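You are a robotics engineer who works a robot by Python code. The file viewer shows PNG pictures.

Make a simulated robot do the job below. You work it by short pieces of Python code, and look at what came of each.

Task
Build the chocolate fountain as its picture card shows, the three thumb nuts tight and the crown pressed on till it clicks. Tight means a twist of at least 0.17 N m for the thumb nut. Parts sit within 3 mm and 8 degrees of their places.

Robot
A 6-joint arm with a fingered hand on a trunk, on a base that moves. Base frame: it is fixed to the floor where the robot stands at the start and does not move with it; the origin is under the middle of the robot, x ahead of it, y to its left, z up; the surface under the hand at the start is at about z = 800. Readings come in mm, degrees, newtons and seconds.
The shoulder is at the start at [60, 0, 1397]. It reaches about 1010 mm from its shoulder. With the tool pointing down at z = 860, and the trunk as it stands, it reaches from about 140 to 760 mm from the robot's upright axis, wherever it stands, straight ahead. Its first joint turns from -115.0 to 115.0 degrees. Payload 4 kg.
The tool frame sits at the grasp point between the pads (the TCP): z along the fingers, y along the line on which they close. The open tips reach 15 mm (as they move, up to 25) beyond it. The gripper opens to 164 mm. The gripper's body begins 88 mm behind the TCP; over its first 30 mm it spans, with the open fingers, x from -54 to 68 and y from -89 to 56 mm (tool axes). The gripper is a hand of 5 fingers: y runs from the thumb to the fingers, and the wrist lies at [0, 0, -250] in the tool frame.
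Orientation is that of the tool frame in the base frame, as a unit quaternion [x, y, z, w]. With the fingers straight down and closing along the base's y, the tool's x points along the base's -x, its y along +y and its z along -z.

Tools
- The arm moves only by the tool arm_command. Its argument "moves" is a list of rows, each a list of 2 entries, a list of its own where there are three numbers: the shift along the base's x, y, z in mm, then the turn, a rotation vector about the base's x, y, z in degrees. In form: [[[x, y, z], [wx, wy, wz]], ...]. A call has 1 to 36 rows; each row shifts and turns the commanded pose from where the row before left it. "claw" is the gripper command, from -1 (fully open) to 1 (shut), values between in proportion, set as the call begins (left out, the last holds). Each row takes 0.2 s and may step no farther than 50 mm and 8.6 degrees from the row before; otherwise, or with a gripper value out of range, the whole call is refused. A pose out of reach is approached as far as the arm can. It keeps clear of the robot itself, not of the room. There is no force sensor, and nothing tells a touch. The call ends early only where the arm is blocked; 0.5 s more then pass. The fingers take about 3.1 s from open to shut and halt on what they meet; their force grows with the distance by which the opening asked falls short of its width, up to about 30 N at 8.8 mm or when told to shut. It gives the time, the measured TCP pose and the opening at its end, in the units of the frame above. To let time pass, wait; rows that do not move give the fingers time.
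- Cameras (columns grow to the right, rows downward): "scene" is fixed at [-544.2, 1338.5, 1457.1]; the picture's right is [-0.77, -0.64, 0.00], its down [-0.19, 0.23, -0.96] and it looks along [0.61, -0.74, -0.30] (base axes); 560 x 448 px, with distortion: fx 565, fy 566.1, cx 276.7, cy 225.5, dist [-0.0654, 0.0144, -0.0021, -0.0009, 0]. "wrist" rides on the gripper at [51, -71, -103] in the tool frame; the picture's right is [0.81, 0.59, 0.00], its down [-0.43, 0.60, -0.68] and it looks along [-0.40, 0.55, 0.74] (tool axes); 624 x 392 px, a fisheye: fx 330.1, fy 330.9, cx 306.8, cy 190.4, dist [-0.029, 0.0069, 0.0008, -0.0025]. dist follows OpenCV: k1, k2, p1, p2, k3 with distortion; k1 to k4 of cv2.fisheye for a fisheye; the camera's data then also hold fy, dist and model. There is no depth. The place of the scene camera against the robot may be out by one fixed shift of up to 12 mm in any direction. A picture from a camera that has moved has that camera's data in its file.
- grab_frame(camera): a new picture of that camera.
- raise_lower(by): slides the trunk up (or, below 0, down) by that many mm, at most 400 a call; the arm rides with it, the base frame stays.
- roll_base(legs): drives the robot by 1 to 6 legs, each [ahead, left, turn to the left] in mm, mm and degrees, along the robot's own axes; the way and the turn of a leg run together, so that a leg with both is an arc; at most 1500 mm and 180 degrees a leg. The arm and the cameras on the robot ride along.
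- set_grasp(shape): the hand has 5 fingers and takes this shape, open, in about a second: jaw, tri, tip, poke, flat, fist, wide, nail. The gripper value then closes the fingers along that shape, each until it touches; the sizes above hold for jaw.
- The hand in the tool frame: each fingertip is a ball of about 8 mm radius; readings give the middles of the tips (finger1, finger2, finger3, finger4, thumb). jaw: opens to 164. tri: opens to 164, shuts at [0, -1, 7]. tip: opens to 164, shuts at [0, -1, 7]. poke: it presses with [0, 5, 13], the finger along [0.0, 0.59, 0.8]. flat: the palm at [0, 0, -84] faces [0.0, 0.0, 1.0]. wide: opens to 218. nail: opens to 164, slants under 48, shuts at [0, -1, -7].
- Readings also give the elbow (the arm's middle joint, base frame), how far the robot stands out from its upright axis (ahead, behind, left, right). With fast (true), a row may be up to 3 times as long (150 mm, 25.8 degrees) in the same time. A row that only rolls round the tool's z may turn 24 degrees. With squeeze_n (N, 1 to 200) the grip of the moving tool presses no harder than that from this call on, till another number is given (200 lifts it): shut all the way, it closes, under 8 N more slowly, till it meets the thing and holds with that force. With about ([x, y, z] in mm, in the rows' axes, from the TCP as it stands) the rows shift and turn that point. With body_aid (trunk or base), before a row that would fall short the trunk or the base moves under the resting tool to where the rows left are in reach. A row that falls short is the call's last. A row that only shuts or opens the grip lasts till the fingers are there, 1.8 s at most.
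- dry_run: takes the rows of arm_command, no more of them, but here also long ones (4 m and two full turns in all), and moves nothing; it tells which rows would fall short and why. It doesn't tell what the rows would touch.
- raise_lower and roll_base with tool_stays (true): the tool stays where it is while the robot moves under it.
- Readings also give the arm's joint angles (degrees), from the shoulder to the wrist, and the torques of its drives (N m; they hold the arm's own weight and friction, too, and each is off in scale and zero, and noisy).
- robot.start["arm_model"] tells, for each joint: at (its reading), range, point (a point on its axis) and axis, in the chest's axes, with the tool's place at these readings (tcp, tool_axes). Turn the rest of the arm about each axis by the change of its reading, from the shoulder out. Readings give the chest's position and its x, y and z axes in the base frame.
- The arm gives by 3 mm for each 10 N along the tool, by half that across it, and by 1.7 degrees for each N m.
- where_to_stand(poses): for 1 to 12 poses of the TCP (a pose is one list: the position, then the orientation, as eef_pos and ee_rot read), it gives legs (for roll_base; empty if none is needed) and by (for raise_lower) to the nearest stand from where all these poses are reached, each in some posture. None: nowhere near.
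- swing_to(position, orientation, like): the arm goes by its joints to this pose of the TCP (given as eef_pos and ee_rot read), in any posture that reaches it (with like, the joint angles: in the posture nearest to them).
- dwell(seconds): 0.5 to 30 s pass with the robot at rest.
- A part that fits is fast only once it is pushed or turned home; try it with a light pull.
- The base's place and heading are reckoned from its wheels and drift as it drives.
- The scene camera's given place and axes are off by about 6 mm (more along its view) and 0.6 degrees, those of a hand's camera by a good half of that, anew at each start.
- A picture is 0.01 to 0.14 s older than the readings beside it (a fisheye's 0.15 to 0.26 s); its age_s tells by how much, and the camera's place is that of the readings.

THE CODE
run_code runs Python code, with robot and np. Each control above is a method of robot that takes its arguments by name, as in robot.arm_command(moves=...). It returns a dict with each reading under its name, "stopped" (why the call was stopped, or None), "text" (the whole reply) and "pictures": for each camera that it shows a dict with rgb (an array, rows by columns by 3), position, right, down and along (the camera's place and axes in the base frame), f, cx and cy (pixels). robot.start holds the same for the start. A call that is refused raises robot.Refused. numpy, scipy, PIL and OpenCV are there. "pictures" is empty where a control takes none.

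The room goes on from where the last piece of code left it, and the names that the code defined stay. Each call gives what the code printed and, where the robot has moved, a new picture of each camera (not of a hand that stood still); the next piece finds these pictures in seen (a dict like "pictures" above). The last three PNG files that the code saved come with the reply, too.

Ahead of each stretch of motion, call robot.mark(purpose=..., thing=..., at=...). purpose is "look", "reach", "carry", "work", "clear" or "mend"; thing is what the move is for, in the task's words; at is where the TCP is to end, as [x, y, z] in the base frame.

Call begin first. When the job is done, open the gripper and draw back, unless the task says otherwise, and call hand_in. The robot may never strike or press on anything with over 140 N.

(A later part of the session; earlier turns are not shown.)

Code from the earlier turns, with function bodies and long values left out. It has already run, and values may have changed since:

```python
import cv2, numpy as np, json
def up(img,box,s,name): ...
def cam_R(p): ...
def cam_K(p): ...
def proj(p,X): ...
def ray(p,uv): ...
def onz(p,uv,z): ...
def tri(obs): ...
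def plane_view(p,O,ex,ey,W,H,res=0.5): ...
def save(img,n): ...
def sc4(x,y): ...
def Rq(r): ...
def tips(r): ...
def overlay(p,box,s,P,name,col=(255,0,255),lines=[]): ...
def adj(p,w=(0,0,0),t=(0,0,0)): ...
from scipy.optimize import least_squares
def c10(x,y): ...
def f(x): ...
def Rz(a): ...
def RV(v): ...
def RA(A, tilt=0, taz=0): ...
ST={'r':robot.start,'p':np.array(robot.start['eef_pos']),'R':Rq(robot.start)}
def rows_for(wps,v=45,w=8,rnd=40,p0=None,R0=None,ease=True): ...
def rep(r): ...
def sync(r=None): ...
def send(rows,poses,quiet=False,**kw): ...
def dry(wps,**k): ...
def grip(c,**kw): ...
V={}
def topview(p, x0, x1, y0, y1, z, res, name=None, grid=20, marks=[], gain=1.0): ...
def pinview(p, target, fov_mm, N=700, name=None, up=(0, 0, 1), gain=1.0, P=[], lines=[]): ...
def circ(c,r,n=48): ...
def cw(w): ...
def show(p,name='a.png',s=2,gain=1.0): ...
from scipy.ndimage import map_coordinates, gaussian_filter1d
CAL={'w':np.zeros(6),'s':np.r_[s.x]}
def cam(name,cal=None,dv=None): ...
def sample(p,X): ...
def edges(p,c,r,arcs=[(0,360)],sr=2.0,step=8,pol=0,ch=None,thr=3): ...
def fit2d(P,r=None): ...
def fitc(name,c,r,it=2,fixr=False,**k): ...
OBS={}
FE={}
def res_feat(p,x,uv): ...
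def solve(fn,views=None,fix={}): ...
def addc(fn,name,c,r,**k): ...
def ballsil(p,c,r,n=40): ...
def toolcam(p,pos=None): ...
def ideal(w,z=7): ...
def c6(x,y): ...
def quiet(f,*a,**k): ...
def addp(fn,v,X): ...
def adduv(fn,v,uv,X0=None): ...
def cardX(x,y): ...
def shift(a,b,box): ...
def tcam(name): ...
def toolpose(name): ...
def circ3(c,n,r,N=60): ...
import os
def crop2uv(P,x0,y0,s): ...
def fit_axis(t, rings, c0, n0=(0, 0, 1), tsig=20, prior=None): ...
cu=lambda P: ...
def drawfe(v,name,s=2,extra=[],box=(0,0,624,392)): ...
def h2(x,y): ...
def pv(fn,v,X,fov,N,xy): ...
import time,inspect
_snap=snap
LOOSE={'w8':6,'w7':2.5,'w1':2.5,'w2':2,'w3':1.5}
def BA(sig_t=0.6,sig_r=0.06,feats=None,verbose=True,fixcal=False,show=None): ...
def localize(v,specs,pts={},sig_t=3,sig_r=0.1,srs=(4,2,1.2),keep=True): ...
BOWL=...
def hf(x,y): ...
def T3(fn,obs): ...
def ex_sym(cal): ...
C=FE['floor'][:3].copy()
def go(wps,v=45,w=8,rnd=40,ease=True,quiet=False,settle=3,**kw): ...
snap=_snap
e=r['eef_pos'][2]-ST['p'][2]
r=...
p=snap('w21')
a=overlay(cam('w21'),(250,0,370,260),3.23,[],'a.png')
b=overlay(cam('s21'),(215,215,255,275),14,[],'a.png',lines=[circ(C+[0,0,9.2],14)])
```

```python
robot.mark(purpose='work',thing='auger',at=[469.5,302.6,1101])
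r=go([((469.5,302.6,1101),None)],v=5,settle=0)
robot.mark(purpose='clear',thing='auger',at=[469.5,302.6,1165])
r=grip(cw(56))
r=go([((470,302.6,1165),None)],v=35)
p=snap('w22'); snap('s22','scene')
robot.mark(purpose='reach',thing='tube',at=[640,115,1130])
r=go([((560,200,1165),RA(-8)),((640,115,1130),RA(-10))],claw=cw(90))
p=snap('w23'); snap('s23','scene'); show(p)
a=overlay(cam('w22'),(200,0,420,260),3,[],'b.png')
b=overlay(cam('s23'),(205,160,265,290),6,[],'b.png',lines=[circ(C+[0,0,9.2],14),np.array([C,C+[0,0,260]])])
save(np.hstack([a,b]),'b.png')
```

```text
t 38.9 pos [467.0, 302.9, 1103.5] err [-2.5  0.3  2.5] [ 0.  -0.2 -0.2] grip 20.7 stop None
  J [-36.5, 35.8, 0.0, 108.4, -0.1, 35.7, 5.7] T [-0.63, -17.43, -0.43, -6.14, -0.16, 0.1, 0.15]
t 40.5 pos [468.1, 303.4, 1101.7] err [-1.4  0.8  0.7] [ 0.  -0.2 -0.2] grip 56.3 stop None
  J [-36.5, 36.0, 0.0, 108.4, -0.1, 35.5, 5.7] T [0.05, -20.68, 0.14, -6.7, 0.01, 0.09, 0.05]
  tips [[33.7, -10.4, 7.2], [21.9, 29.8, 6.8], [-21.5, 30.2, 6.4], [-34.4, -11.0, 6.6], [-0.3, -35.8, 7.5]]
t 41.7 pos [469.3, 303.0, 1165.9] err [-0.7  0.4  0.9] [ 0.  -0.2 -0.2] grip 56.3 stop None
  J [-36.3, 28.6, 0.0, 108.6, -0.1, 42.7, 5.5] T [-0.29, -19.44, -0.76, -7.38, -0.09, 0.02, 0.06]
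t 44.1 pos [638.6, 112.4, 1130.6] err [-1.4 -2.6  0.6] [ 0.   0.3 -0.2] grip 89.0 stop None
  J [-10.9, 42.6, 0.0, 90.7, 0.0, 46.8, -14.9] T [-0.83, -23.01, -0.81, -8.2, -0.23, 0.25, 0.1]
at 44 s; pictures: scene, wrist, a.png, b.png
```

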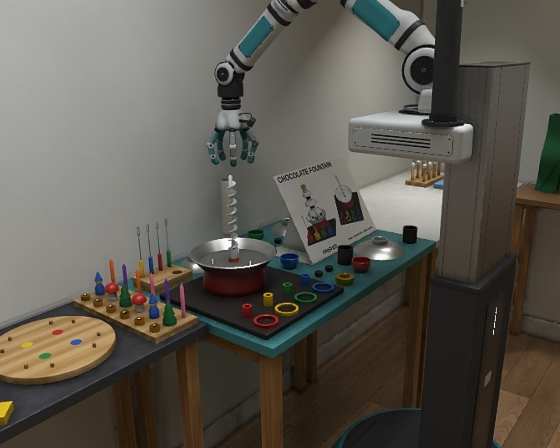

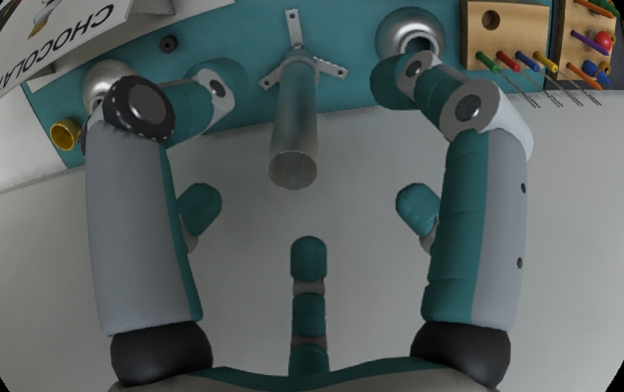

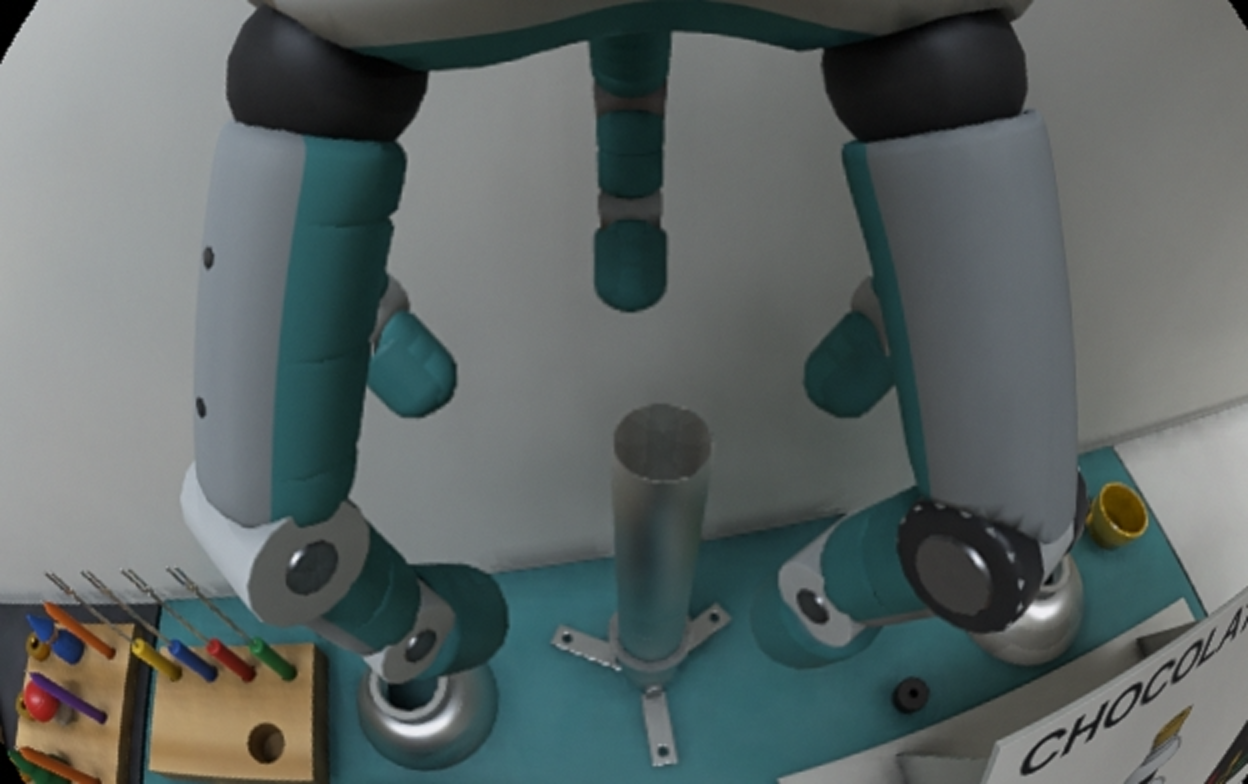

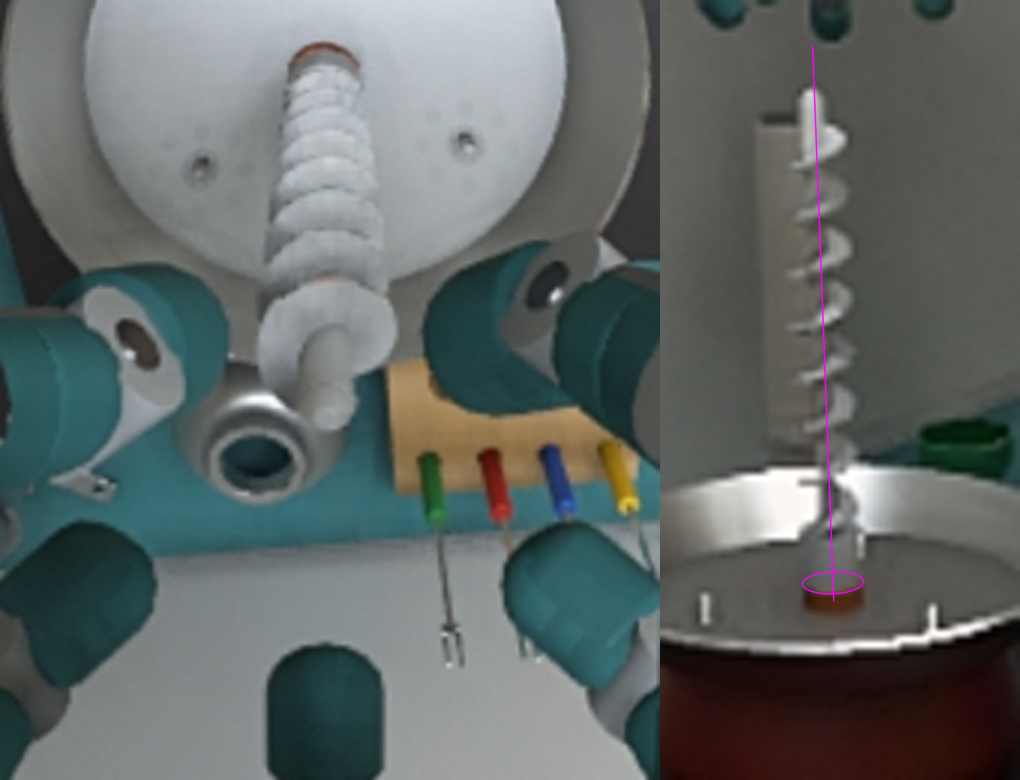

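```python
ims=[topview(cam(v),615,765,20,180,803,0.3,grid=10) for v in('w23','w16','w22')]
save(np.hstack(ims),'a.png')
ims=[topview(cam(v),660,730,62,132,1046.5,0.14,grid=10) for v in('w23','w14')]
save(np.hstack(ims),'b.png')
P,R=localize('w22',{'floor':dict(arcs=[(-90,-15),(25,90)]),'rim':dict(arcs=[(-85,-48),(45,80)]),'cupB':BOWL['cupB']},sig_t=1.5,sig_r=0.2)
P,R=localize('w21',{'floor':dict(arcs=[(-95,-25),(35,95)]),'rim':dict(arcs=[(-85,-35),(45,85)]),'cupB':BOWL['cupB']},sig_t=1.5,sig_r=0.2)
ims=[]
for v,a in [('w22',60),('w22',-60),('w21',60),('w21',-60),('w12',180),('w13',180)]:
    X=C+60*np.array([np.cos(np.radians(a)),np.sin(np.radians(a)),0])
    ims.append(pinview(cam(v),X+[0,0,7],30,300,lines=[circ(X,3),circ(X+[0,0,14],3)])[0])
save(np.hstack(ims),'c.png')
```

```text
w22 dv [ 0.14 -0.11 -0.32  0.99 -0.36 -0.34] {'floor': (43, 43, 0.14), 'rim': (18, 18, 0.18), 'cupB': (21, 21, 0.1)} tcp [ 471.5  301.7 1165.9] cmd [ 640.  115. 1130.]
w21 dv [ 0.07 -0.02 -0.33 -0.04 -1.39  0.44] {'floor': (42, 43, 0.2), 'rim': (29, 29, 0.29), 'cupB': (21, 21, 0.1)} tcp [ 469.6  301.1 1103.8] cmd [ 640.  115. 1130.]
at 44 s; pictures: a.png, b.png, c.png
```

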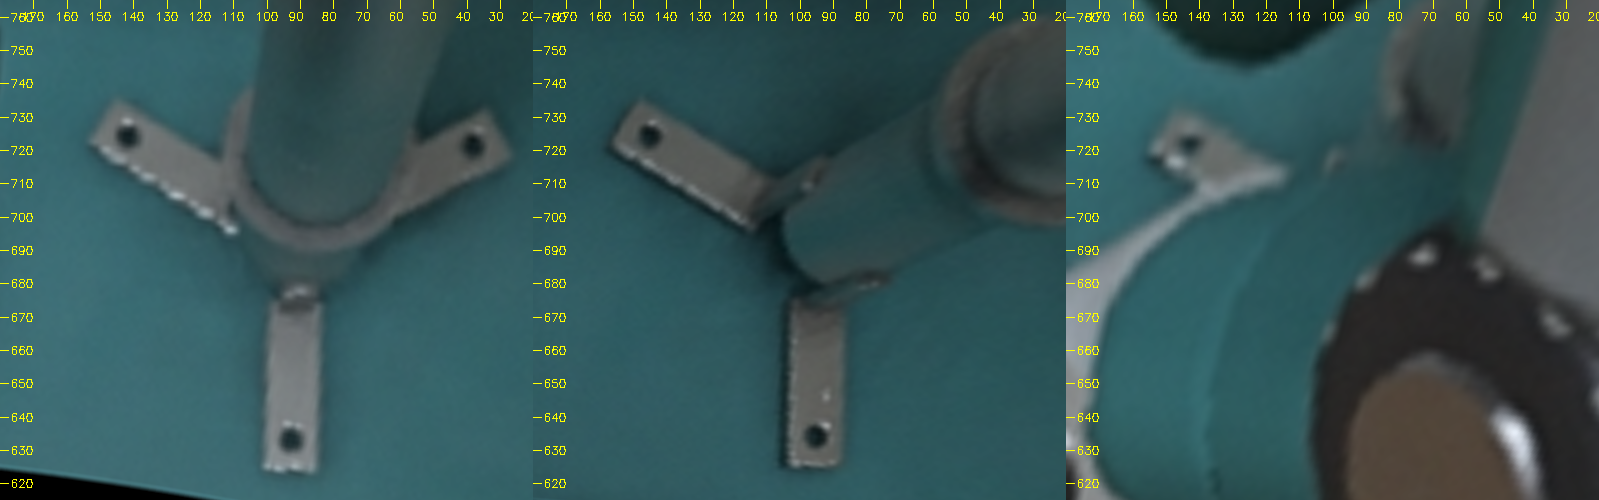

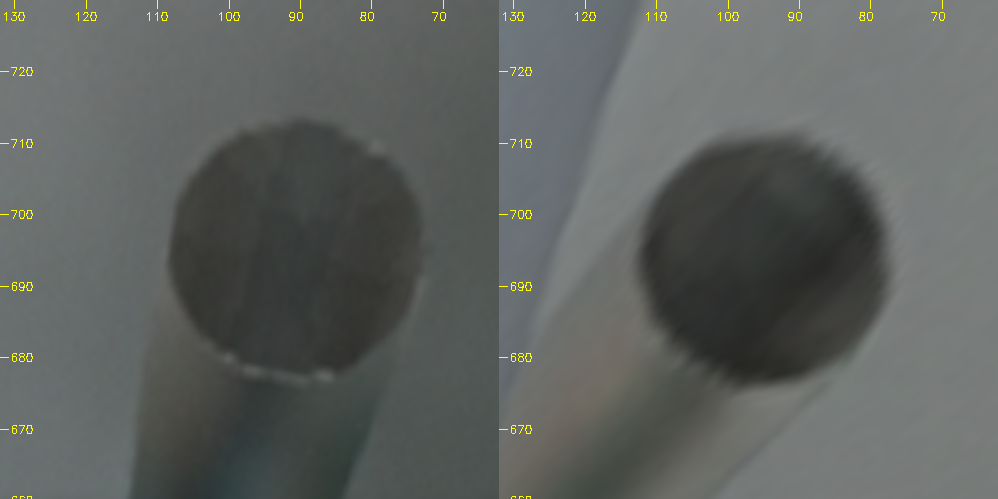

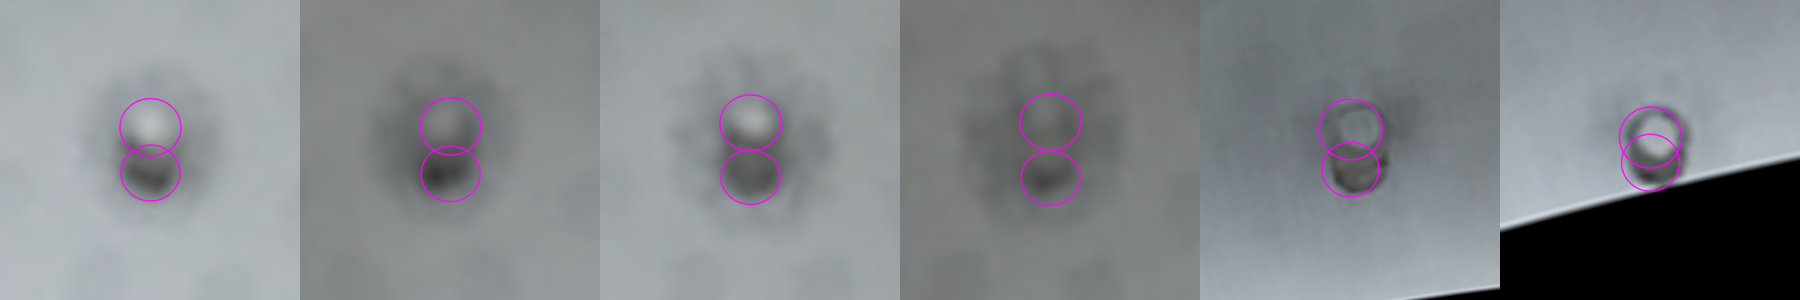

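```python
for fn,v,X in [('h1','w23',(633.2,92.7)),('h2','w23',(724.5,141.7)),('h3','w23',(721.4,37.9)),('h1','w16',(634.1,95.2)),('h2','w16',(724.7,145.1)),('h2','w22',(722,143))]:
    addp(fn,v,X+(803,))
addc('tubetopc','w23',(695,90.6,1046.5),17.6,pol=1); addc('tubetopc','w14',(693.5,94.8,1046.5),17.6,pol=1)
OBS['tubetop']['w23']=proj(cam('w23'),FE['tubetopc'][:3])
_,b23=pinview(cam('w23'),(700,390,850),200,800,'a.png',P=[FE[k] for k in('fGtop','fRtop','fBtop','fYtop','fGbot','fYbot','augrack')])
_,b22=pinview(cam('w22'),(700,390,850),200,800,'b.png',P=[FE[k] for k in('fGtop','fRtop','fBtop','fYtop','fGbot','fYbot','augrack')])
dry([((693,92,1100),RA(-10)),((693,92,1035),RA(-10)),((660,130,1200),None),((560,230,1380),None),((472,303,1380),RA(-8))])
```

```text
w23 c [ 695.32   90.57 1046.5 ] r 17.71 n 45 / 45 mad 0.29
w14 c [ 693.74   94.91 1046.5 ] r 17.36 n 44 / 44 mad 0.31
every row is in reach
fingertips at the last pose, as now bent (base frame): [[433.0, 339.0, 1373.0], [493.0, 349.0, 1374.0], [523.0, 295.0, 1373.0], [480.0, 250.0, 1374.0], [424.0, 277.0, 1374.0]]
at 44 s; pictures: scene, wrist, a.png, b.png
```

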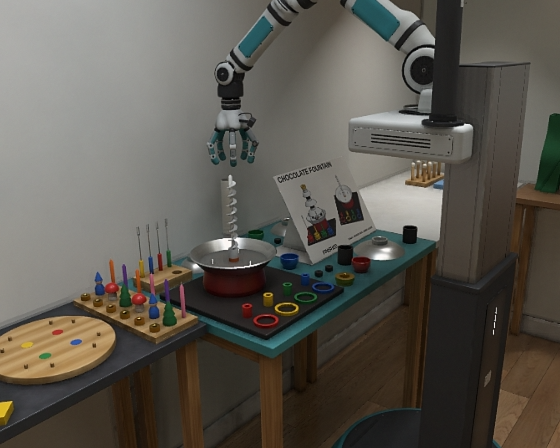

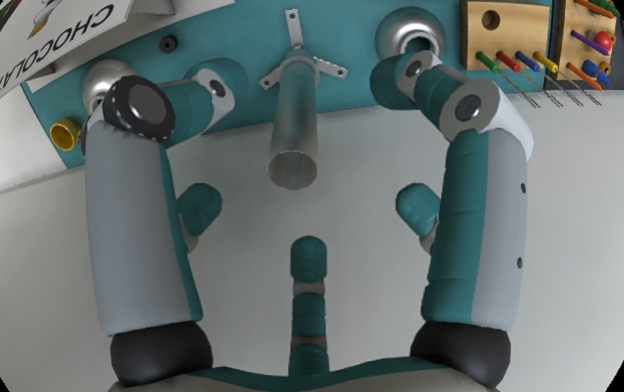

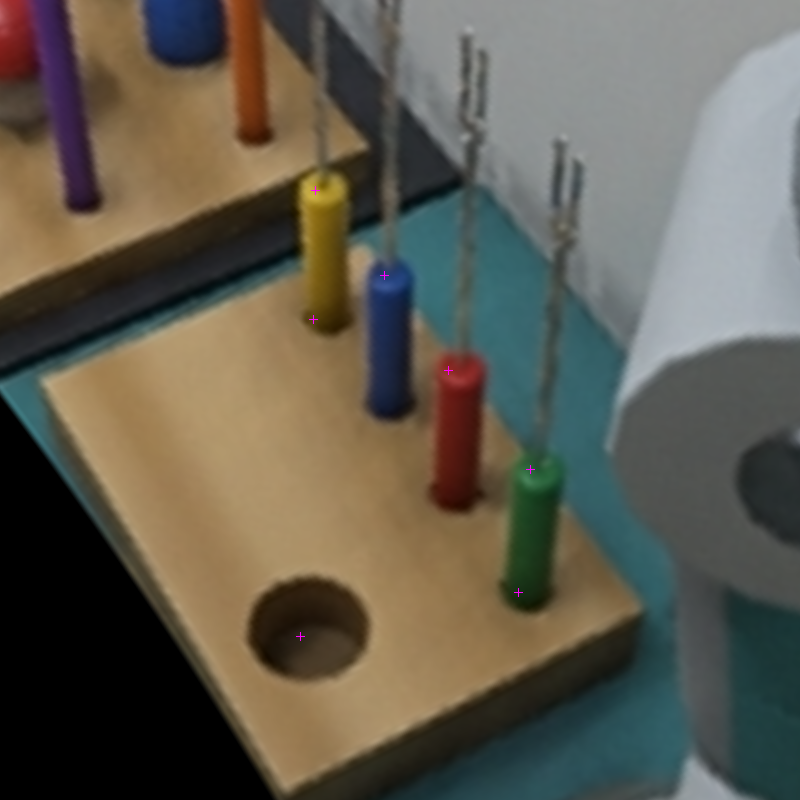

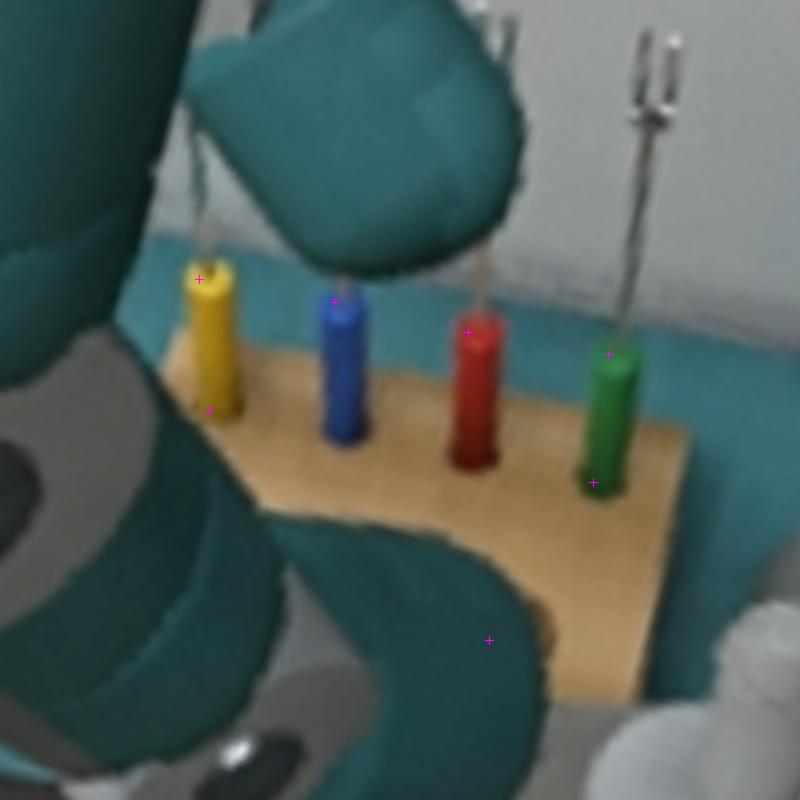

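```python
for fn,xy in [('fGtop',(538,470)),('fRtop',(461,368)),('fBtop',(391,273)),('fYtop',(324,186)),('fGbot',(527,593)),('fYbot',(326,319)),('augrack',(309,628))]: adduv(fn,'w23',b23(*xy))
for fn,xy in [('fGtop',(618,356)),('fRtop',(480,328)),('fBtop',(344,301)),('fYtop',(209,275)),('fGbot',(602,481)),('fYbot',(220,410))]: adduv(fn,'w22',b22(*xy))
OBS['augrack'].pop('w1'); OBS['augrack'].pop('s0')
for v in('w19','w10','w11','w9'):
    for f in OBS: OBS[f].pop(v,None)
t0=time.time(); BA(sig_t=0.7,sig_r=0.1,show=['floor','rim','seal2','h1','h2','tubetopc','fGtop','fRtop','fBtop','fYtop','fYbot','ringB','seal_o']); print(time.time()-t0,ex_sym(CAL)*0.6)
C=FE['floor'][:3].copy()
H=[onz(cam('w23'),OBS[h]['w23'],FE['h1'][2])[0] for h in('h1','h2','h3')]; c0=np.mean(H,0); print(c0,[(np.linalg.norm(h-c0),np.degrees(np.arctan2(*(h-c0)[1::-1]))) for h in H])
print(toolpose('w23')[0],ST['p'])
```

```text
cost 104.3 w [ 0.29 -0.13  0.02 -1.07 -2.54 -2.  ] sd [0.11 0.11 0.11 0.4  2.81 2.81] s [ 1.04 -0.12 -0.25 -2.91 10.68  0.87]
  {'w0': [-0.3, -0.4, 0.2], 'w1': [0.2, 2.6, -0.3], 'w12': [0.1, 0.1, 0.5], 'w13': [0.2, 0.6, -0.1], 'w14': [0.1, 0.6, -2.2], 'w16': [-0.3, -0.0, -0.1], 'w18': [3.9, 1.4, -1.5], 'w2': [-0.2, -0.0, 0.5], 'w20': [0.2, 0.0, -0.5], 'w21': [-0.1, -0.5, 0.4], 'w22': [0.4, 0.3, -0.1], 'w23': [-0.2, 0.2, -0.1], 'w3': [0.4, 0.2, -0.4], 'w7': [-0.2, 0.4, 0.6], 'w8': [-1.3, -6.8, 1.5]}
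  seal_o [ 364.9 -334.9  807.9   14. ]
  rim [472.2 303.  913.6 120.1]
  floor [472.1 302.7 889.9  92.9]
  ringB [259.  178.  823.8  30.4]
  fGtop [706.4 339.2 876.4]
  fBtop [706.4 407.3 876.6]
  fYtop [706.2 441.7 876.2]
  fYbot [704.2 441.7 825.9]
  fRtop [706.1 373.3 876.5]
  seal2 [471.1 302.3 900.6  13.9]
  h1 [634.3  92.4 799.9]
  h2 [726.5 142.2 799.1]
  tubetopc [ 695.6   91.  1046.    17.8]
 bad []
10.473945140838623 [-0.15252993 -0.37382191 -0.66407233  1.07021175]
[694.31419108  90.60219736 799.88128935] [(np.float64(60.35145864720817), np.float64(178.28887638507265)), (np.float64(60.32567358818137), np.float64(58.460123063326975)), (np.float64(60.49468269821108), np.float64(-61.60436884784096))]
[ 638.95075582  112.91029684 1129.491349  ] [ 640.  115. 1130.]
at 44 s; pictures: none, as the robot has not moved
```

```python
robot.mark(purpose='reach',thing='tube',at=[695,92,1028])
r=go([((695.5,92.2,1090),RA(-5)),((695.5,92.2,1028),None)],v=32,rnd=25,claw=cw(58))
p=snap('w24'); P,R=toolpose('w24'); print(P)
addc('tubetopc','w24',FE['tubetopc'][:3],17.7,pol=0,sr=3)
overlay(cam('w24'),(200,0,420,300),3,[FE['h2']],'a.png',lines=[circ(FE['tubetopc'][:3],17.7),circ((P[0],P[1],1046),17.7)]);
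```

```text
t 46.2 pos [693.0, 91.6, 1028.1] err [-2.5 -0.6  0.1] [-0.1 -0.1  0. ] grip 57.9 stop None
  J [-8.1, 59.9, 0.0, 75.5, -0.1, 44.4, -22.8] T [0.14, -26.63, -0.58, -7.75, -0.06, 0.19, 0.06]
[ 692.52330832   91.75822324 1028.3610787 ]
w24 c [ 697.19   91.42 1046.04] r 18.37 n 43 / 44 mad 0.29
at 46 s; pictures: scene, wrist, a.png
```

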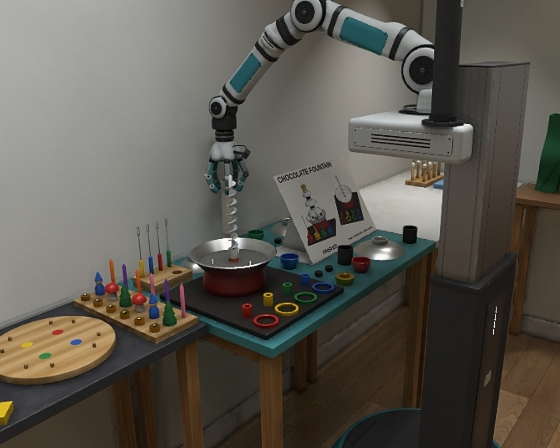

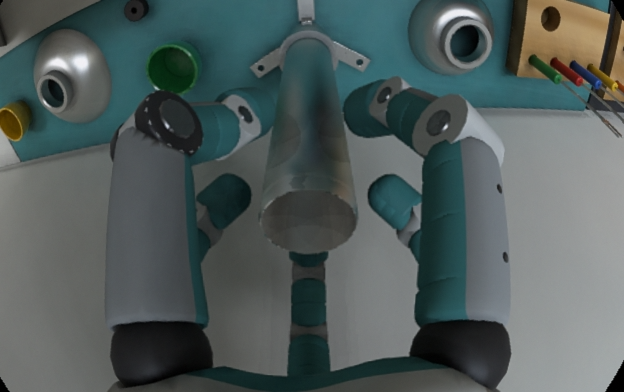

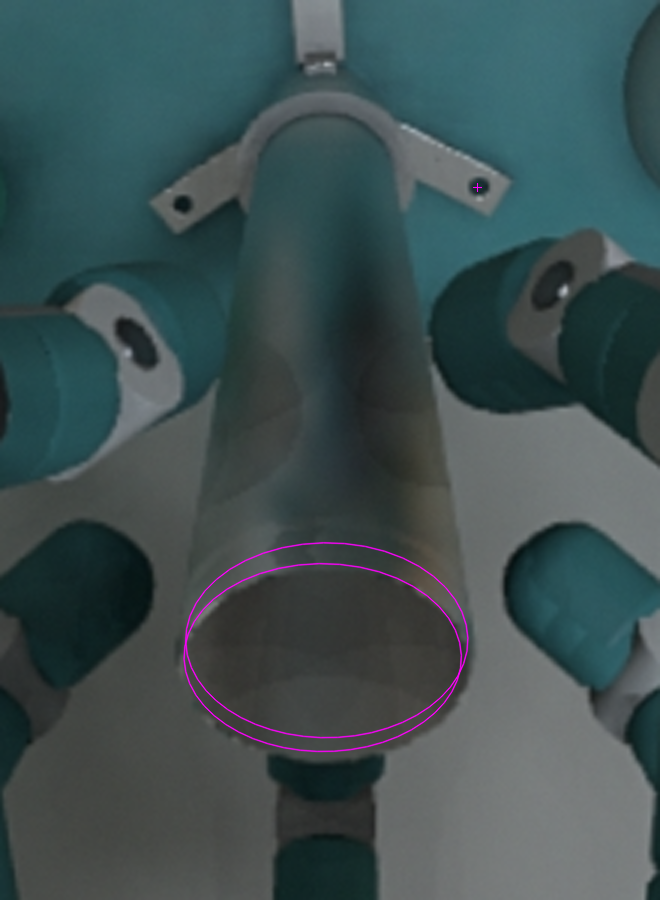

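```python
r=go([((697.3,91.8,1028),None)],settle=0,quiet=True)
r=grip(1,squeeze_n=20)
robot.mark(purpose='carry',thing='tube',at=[697,92,1060])
r=go([((697.3,91.8,1062),None)],v=15); print(r['fingertips'])
p=snap('w25'); P,R=toolpose('w25'); print(P)
overlay(cam('w25'),(200,0,420,300),3,[FE['h2']],'a.png');
```

```text
t 48.0 pos [695.1, 91.3, 1028.1] err [-2.2 -0.5  0.1] [-0.1 -0.1  0. ] grip 35.7 stop None
  J [-8.1, 60.2, 0.0, 75.0, -0.1, 44.7, -22.8] T [0.1, -26.16, -0.46, -7.88, -0.13, -0.02, 0.06]
  tips [[24.9, -7.8, 7.2], [14.8, 20.2, 6.9], [-15.4, 19.7, 7.6], [-23.1, -8.5, 8.8], [0.1, -28.5, 7.6]]
t 49.6 pos [696.3, 89.8, 1061.3] err [-1.  -2.  -0.7] [-0.1 -0.1  0. ] grip 35.7 stop None
  J [-8.1, 56.6, 0.0, 76.2, -0.1, 47.0, -22.8] T [0.55, -26.73, 0.22, -8.78, -0.2, 0.08, 0.04]
[[23.0, -7.4, 7.5], [14.9, 18.2, 5.9], [-13.7, 18.5, 6.1], [-21.3, -7.2, 6.2], [0.5, -24.6, 5.6]]
[ 696.90193155   91.35313272 1061.59637102]
at 50 s; pictures: scene, wrist, a.png
```

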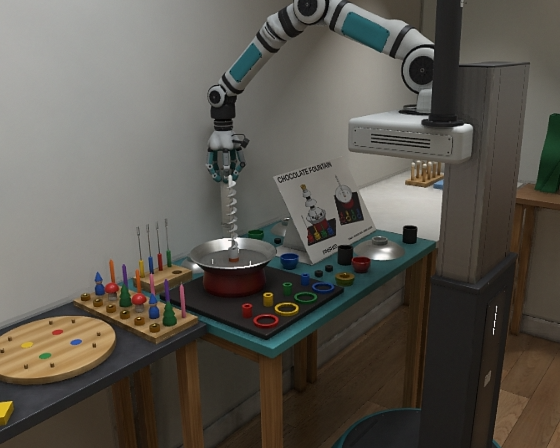

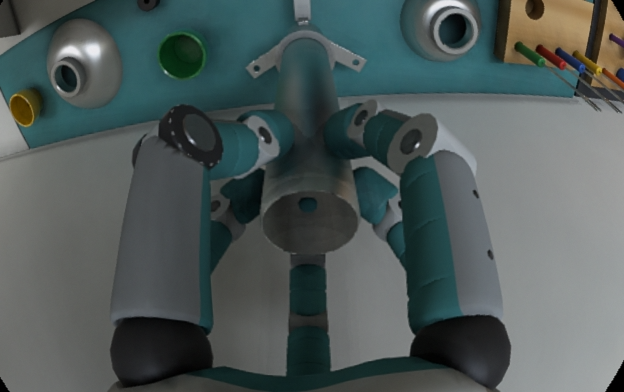

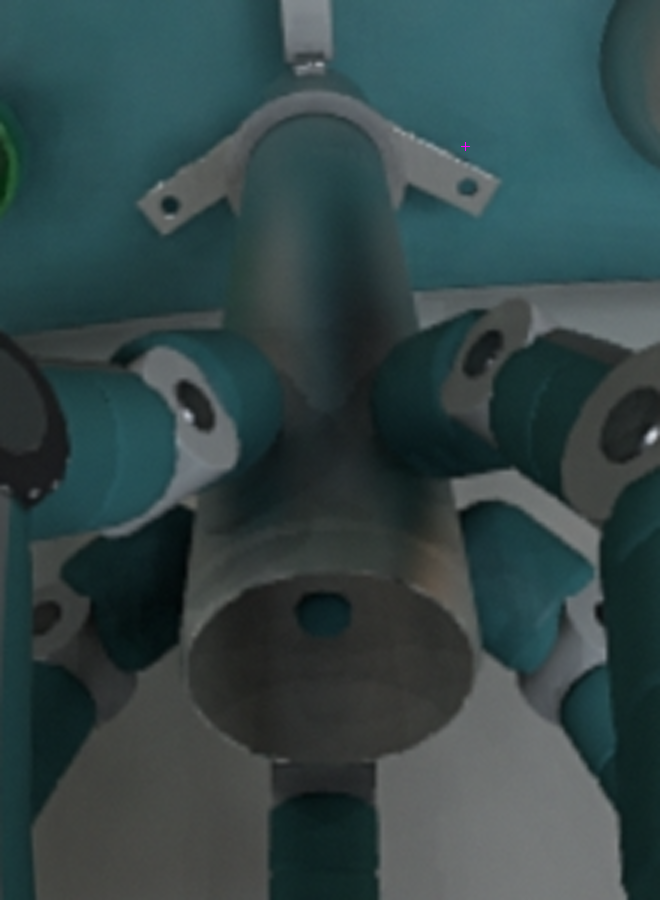

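```python
robot.mark(purpose='carry',thing='tube',at=[472,303,1372])
r=go([((675,115,1230),None),((595,195,1375),None),((473,304,1375),RA(-3))],v=38,rnd=60); print(r['fingertips'])
p=snap('w26'); snap('s26','scene'); P,R=toolpose('w26'); print(P)
a=overlay(cam('w26'),(225,0,395,270),3.5,[],'a.png')
b=overlay(cam('s26'),(195,60,265,195),7,[],'b.png',lines=[np.array([C,C+[0,0,560]])])
save(np.hstack([a,b]),'a.png'); os.remove('b.png')
```

```text
t 53.3 pos [473.7, 304.3, 1375.4] err [0.7 0.3 0.4] [-0.1 -0.1 -0.2] grip 35.7 stop None
  J [-36.2, 13.1, 0.0, 97.6, 0.1, 69.2, 3.4] T [0.0, -17.54, -0.27, -10.65, 0.03, 0.21, 0.03]
[[22.5, -7.9, 6.0], [14.9, 18.2, 5.9], [-13.7, 18.5, 6.1], [-21.3, -7.2, 6.2], [0.5, -24.6, 5.6]]
[ 474.26234686  303.8755675  1373.80010468]
at 53 s; pictures: scene, wrist, a.png
```

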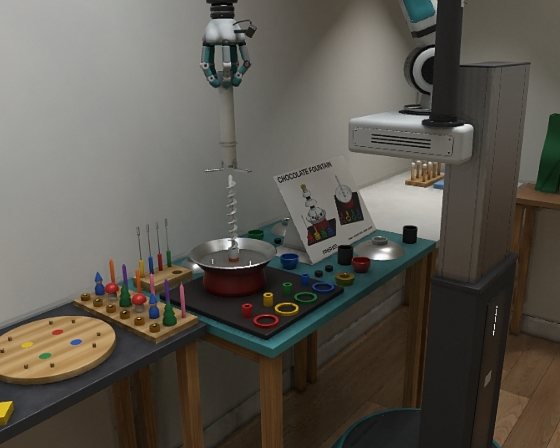

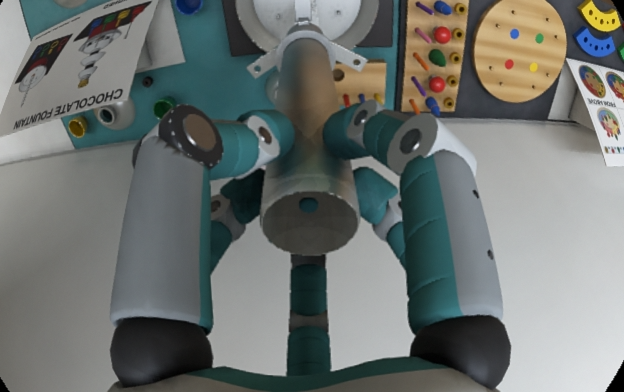

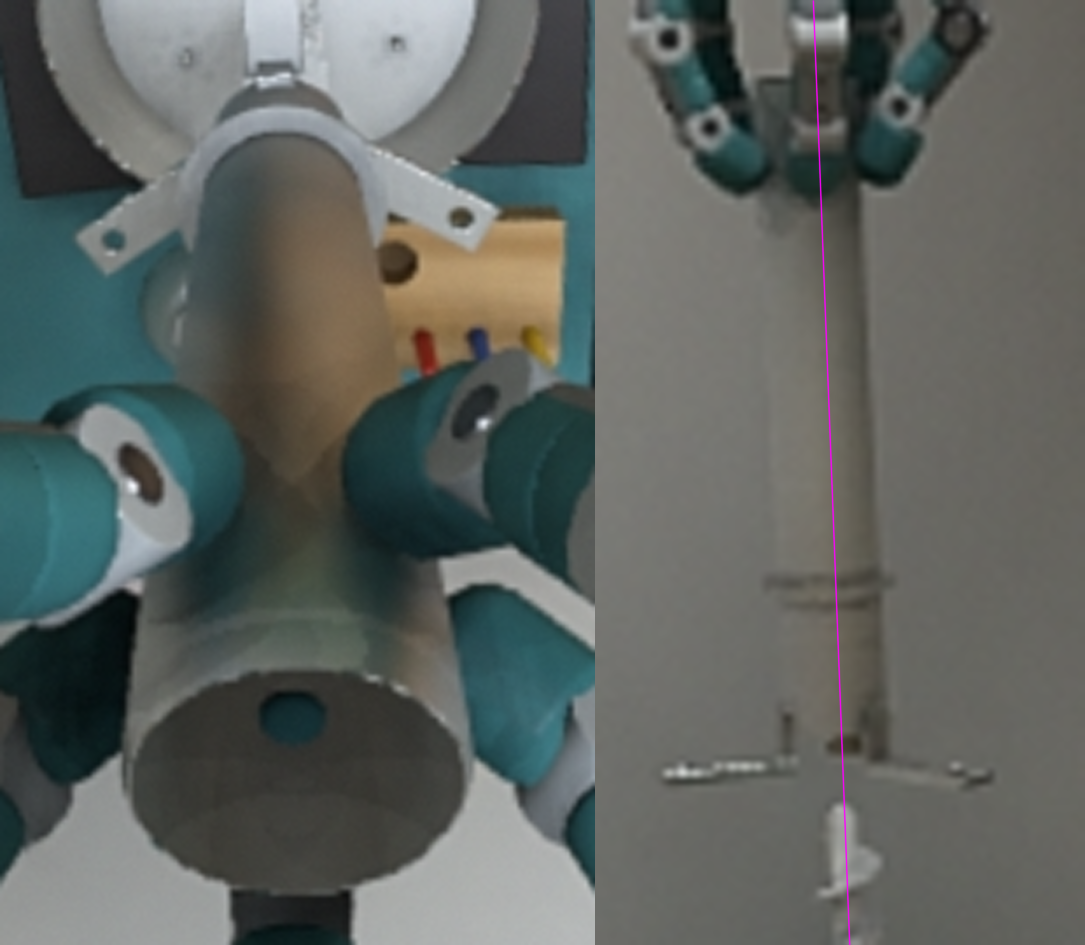

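```python
def blob(p,uv0,r=4.5,dark=True,ch=None):
    # centroid of a small spot differing from its ring
    im=p['rgb'].astype(float); uv=np.array(uv0,float)
    for i in range(4):
        g=np.arange(-r,r+0.01,0.25); a,b=np.meshgrid(g,g); m=np.hypot(a,b)<=r
        col=np.stack([map_coordinates(im[...,k],[uv[1]+b,uv[0]+a],order=1) for k in range(3)],-1)
        ring=np.median(col[m&(np.hypot(a,b)>r-0.8)],0); d=np.linalg.norm(col-ring,axis=-1)*m
        w=np.clip(d/np.percentile(d[m],90),0,1); w=np.clip((w-0.3)/0.4,0,1)
        uv=uv+[(w*a).sum()/w.sum(),(w*b).sum()/w.sum()]
    return uv
hl=blob(V['w24'],crop2uv((182,204),200,0,3)); hr=blob(V['w24'],crop2uv((479,187),200,0,3))
adduv('h2','w24',hr); adduv('h3','w24',hl); FE['h3']=H[2]
solve('h2'); solve('h3'); solve('tubetopc',['w23','w24'])
TUBEH=FE['tubetopc'][2]-FE['h1'][2]; TUBER=FE['tubetopc'][3]; print(TUBEH,TUBER)
def tubefit(v,hl0,hr0,x0=None):
    p=cam(v); P,R=toolpose(v); hl=blob(V[v],hl0); hr=blob(V[v],hr0)
    top=P+R@np.array([0,0,-20.]); 
    uv,c_,r_=quiet(fitc,v,top,17.9,pol=0,sr=3.5)
    def f(x):
        Rt=RV(x[3:]); n=Rt[:,2]; hs=[x[:3]+Rt@[60.3*np.cos(np.radians(a)),60.3*np.sin(np.radians(a)),0] for a in(-60,60)]
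        c=x[:3]+TUBEH*n; d=ray(p,uv); s_=((c-p['position'])@n)/(d@n); Q=p['position']+d*s_[:,None]
        return np.r_[((proj(p,hs)-[hl,hr])/0.3).ravel(),(np.linalg.norm(Q-c,axis=1)-TUBER)/0.6]
    s=least_squares(f,np.r_[P+[0,0,-228],0,0,0],loss='soft_l1'); x=s.x; n=RV(x[3:])[:,2]
    print(v,'foot',np.round(x[:3],1),'rot',np.round(x[3:],2),'top',np.round(x[:3]+TUBEH*n,1),'tcp',np.round(P,1),'res',np.round(s.fun[:4]*0.3,2)); return x,hl,hr
x24,_,_=tubefit('w24',hl,hr)
x,hl,hr=tubefit('w26',crop2uv((114,239),225,0,3.5),crop2uv((461,217),225,0,3.5))
P,R=localize('w26',{'floor':dict(arcs=[(-100,-50),(40,100)]),'rim':dict(arcs=[(-100,-40),(40,100)])},sig_t=1,sig_r=0.15)
x,hl,hr=tubefit('w26',hl,hr); print(C)
overlay(cam('w22'),(280,110,340,160),12,[C+[0,0,238]],'a.png');
```

```text
h2 [726.18 142.54 799.68] {'w23': 0.47, 'w16': 0.1, 'w22': 0.17, 'w24': 0.19}
h3 [724.87  37.28 796.41] {'w23': 0.61, 'w24': 0.4}
tubetopc [ 691.87   91.87 1050.79   17.34] {'w23': 0.42, 'w24': 0.82}
250.91074675043478 17.33858065385791
w24 foot [694.8  91.2 799.6] rot [-0.14 -0.59 -1.29] top [ 692.2   91.8 1050.5] tcp [ 692.5   91.8 1028.4] res [ 0.01 -0.01 -0.02 -0.01]
w26 foot [ 475.6  300.3 1146.3] rot [-0.92 -0.46  0.6 ] top [ 473.6  304.3 1397.2] tcp [ 474.3  303.9 1373.8] res [ 0.1  -0.02 -0.1  -0.01]
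w26 dv [ 0.04 -0.14  0.01  0.3   0.24  0.32] {'floor': (29, 29, 0.1), 'rim': (34, 34, 0.1)} tcp [ 474.8  304.2 1374.3] cmd [ 473.  304. 1375.]
w26 foot [ 476.7  300.8 1146.9] rot [-0.87 -0.59  0.61] top [ 474.1  304.6 1397.7] tcp [ 474.8  304.2 1374.3] res [ 0.1  -0.02 -0.1  -0.01]
[472.10916022 302.74740534 889.9321024 ]
at 53 s; pictures: a.png
```

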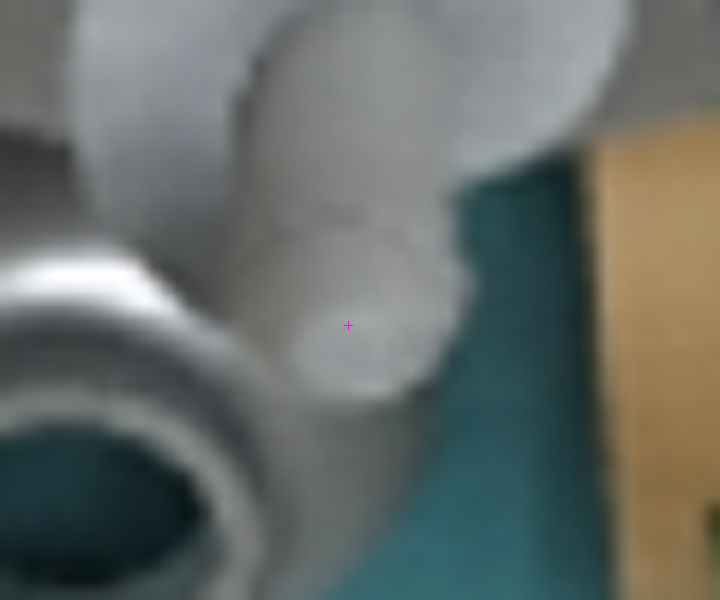

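```python
Rt=RV([0.73,0,-0.3])@ST['R']
robot.mark(purpose='carry',thing='tube',at=[469,303,1142])
r=go([((468.9,303,1367),Rt),((468.9,303,1300),None)],v=14,rnd=0,settle=0)
if abs(r['eef_pos'][2]-ST['p'][2])<3:
    r=go([((468.9,303,1143),None)],v=25)
print(r['fingertips'])
p=snap('w27'); snap('s27','scene')
P,R=localize('w27',{'floor':dict(arcs=[(-100,-72),(-48,-25),(25,48),(72,100)]),'rim':dict(arcs=[(-90,-35),(35,90)]),'cupB':BOWL['cupB']},sig_t=1,sig_r=0.2)
x,hl,hr=tubefit('w27',hl,hr); print(C)
STUD=[C+60*np.array([np.cos(np.radians(a+0.3)),np.sin(np.radians(a+0.3)),0]) for a in(180,60,-60)]
a=overlay(cam('w27'),(235,0,385,110),7,[],'a.png',lines=[circ(s_+[0,0,h],3) for s_ in STUD for h in(0,14)])
b=overlay(cam('s27'),(200,225,270,280),14,[],'b.png',lines=[circ(s_+[0,0,h],3) for s_ in STUD for h in(0,14)])
```

```text
t 55.3 pos [467.4, 302.8, 1300.4] err [-1.5 -0.2  0.4] [-0.1  0.   0.1] grip 35.7 stop None
  J [-36.2, 16.1, 0.0, 104.7, 0.7, 58.7, 3.1] T [-1.66, -18.66, -0.11, -9.92, -0.1, 0.14, 0.06]
t 57.7 pos [466.5, 302.5, 1144.6] err [-2.4 -0.5  1.6] [-0.1  0.   0.1] grip 35.7 stop None
  J [-36.3, 30.5, 0.0, 109.6, 0.9, 39.4, 2.8] T [0.28, -20.21, -0.52, -8.26, -0.05, 0.19, 0.01]
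[[21.9, -7.3, 6.5], [14.9, 18.2, 5.9], [-13.2, 17.8, 5.7], [-21.3, -7.2, 6.2], [0.5, -24.6, 5.6]]
w27 dv [ 0.02 -0.13  0.08  0.26  0.01 -0.04] {'floor': (34, 34, 0.16), 'rim': (33, 33, 0.17), 'cupB': (21, 21, 0.09)} tcp [ 466.4  303.  1144. ] cmd [ 468.9  303.  1143. ]
w27 foot [470.1 302.4 916.5] rot [-0.17 -1.06  0.69] top [ 465.5  303.1 1167.4] tcp [ 466.4  303.  1144. ] res [ 0.09 -0.03 -0.08 -0.01]
[472.10916022 302.74740534 889.9321024 ]
at 58 s; pictures: scene, wrist, a.png, b.png
```

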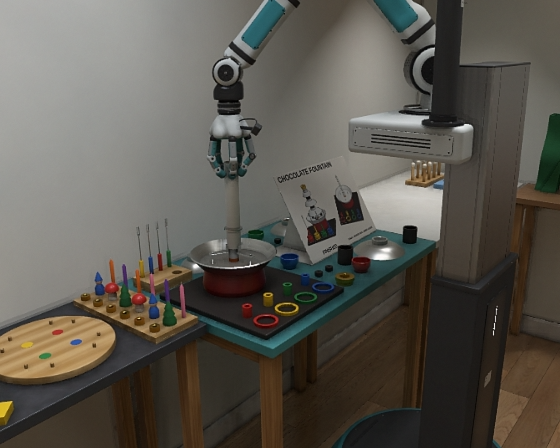

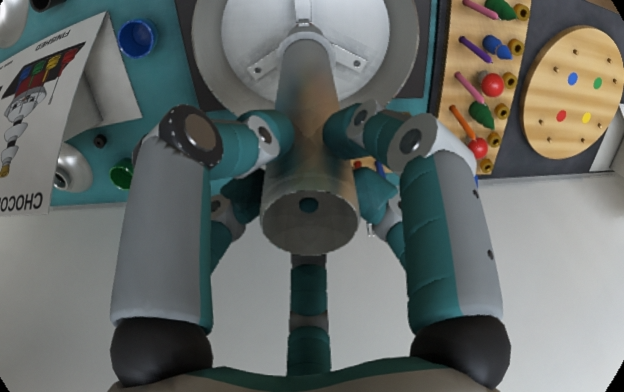

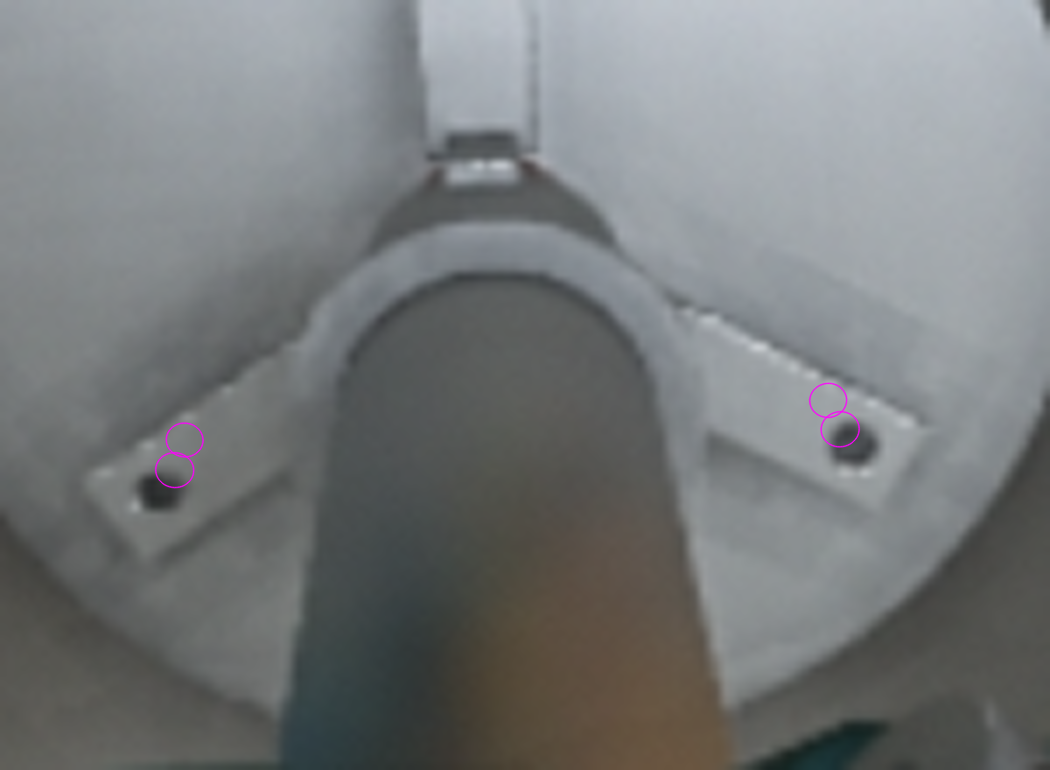

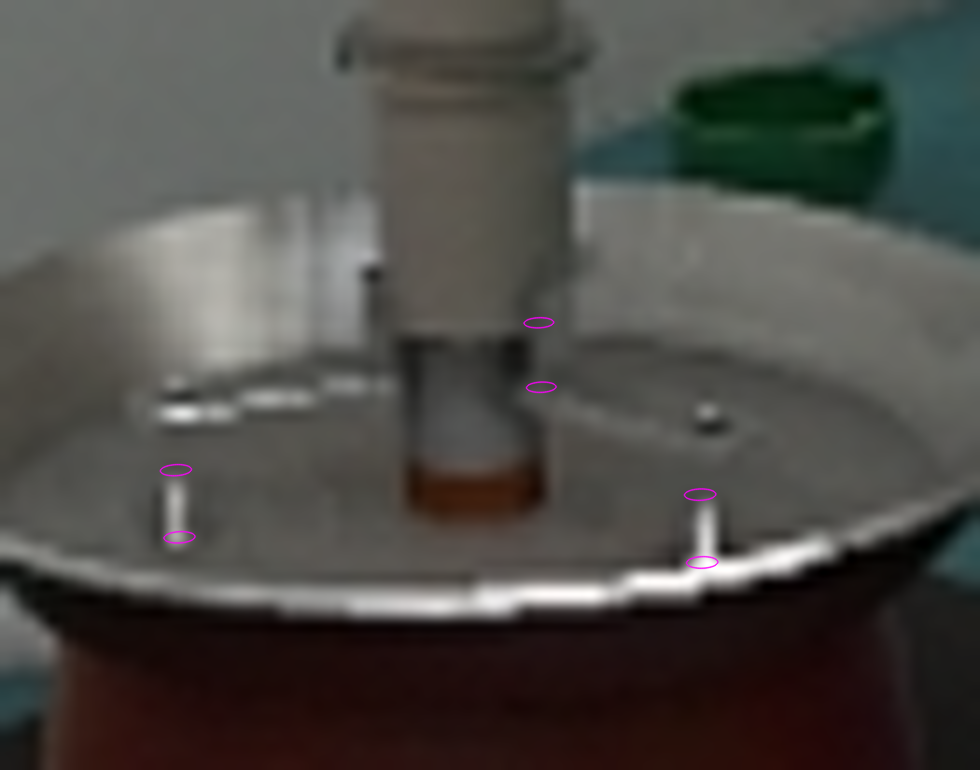

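```python
Rt=RV([0.1,0.4,-0.3])@ST['R']
r=go([((472.1,303.0,1135.5),Rt)],v=4)
p=snap('w28'); snap('s28','scene')
TB={'floor':dict(arcs=[(-100,-72),(-48,-25),(25,48),(72,100)]),'rim':dict(arcs=[(-90,-35),(35,90)]),'cupB':BOWL['cupB']}
P,R=localize('w28',TB,sig_t=1,sig_r=0.2)
x,hl,hr=tubefit('w28',hl,hr); print(C)
a=overlay(cam('w28'),(235,30,385,100),7,[],'a.png',lines=[circ(s_+[0,0,h],3) for s_ in STUD for h in(14,)])
b=overlay(cam('s28'),(200,240,275,275),14,[],'b.png',lines=[circ(s_+[0,0,h],3) for s_ in STUD for h in(0,)])
save(np.vstack([a,b]),'a.png'); os.remove('b.png')
```

```text
t 59.2 pos [471.3, 301.8, 1136.5] err [-0.8 -1.2  1. ] [ 0.2 -0.  -0. ] grip 35.7 stop None
  J [-35.7, 31.8, 0.0, 108.8, 1.7, 39.0, 2.1] T [-0.03, -21.06, -0.01, -7.93, 0.01, 0.19, 0.11]
w28 dv [ 0.04 -0.08  0.    0.23  0.09 -0.12] {'floor': (35, 36, 0.19), 'rim': (33, 33, 0.1), 'cupB': (21, 21, 0.09)} tcp [ 471.3  302.5 1136.6] cmd [ 472.1  303.  1135.5]
w28 foot [471.9 304.1 909.1] rot [ 0.41 -0.24  0.24] top [ 470.9  302.3 1160. ] tcp [ 471.3  302.5 1136.6] res [ 0.04 -0.02 -0.05 -0.01]
[472.10916022 302.74740534 889.9321024 ]
at 59 s; pictures: scene, wrist, a.png
```

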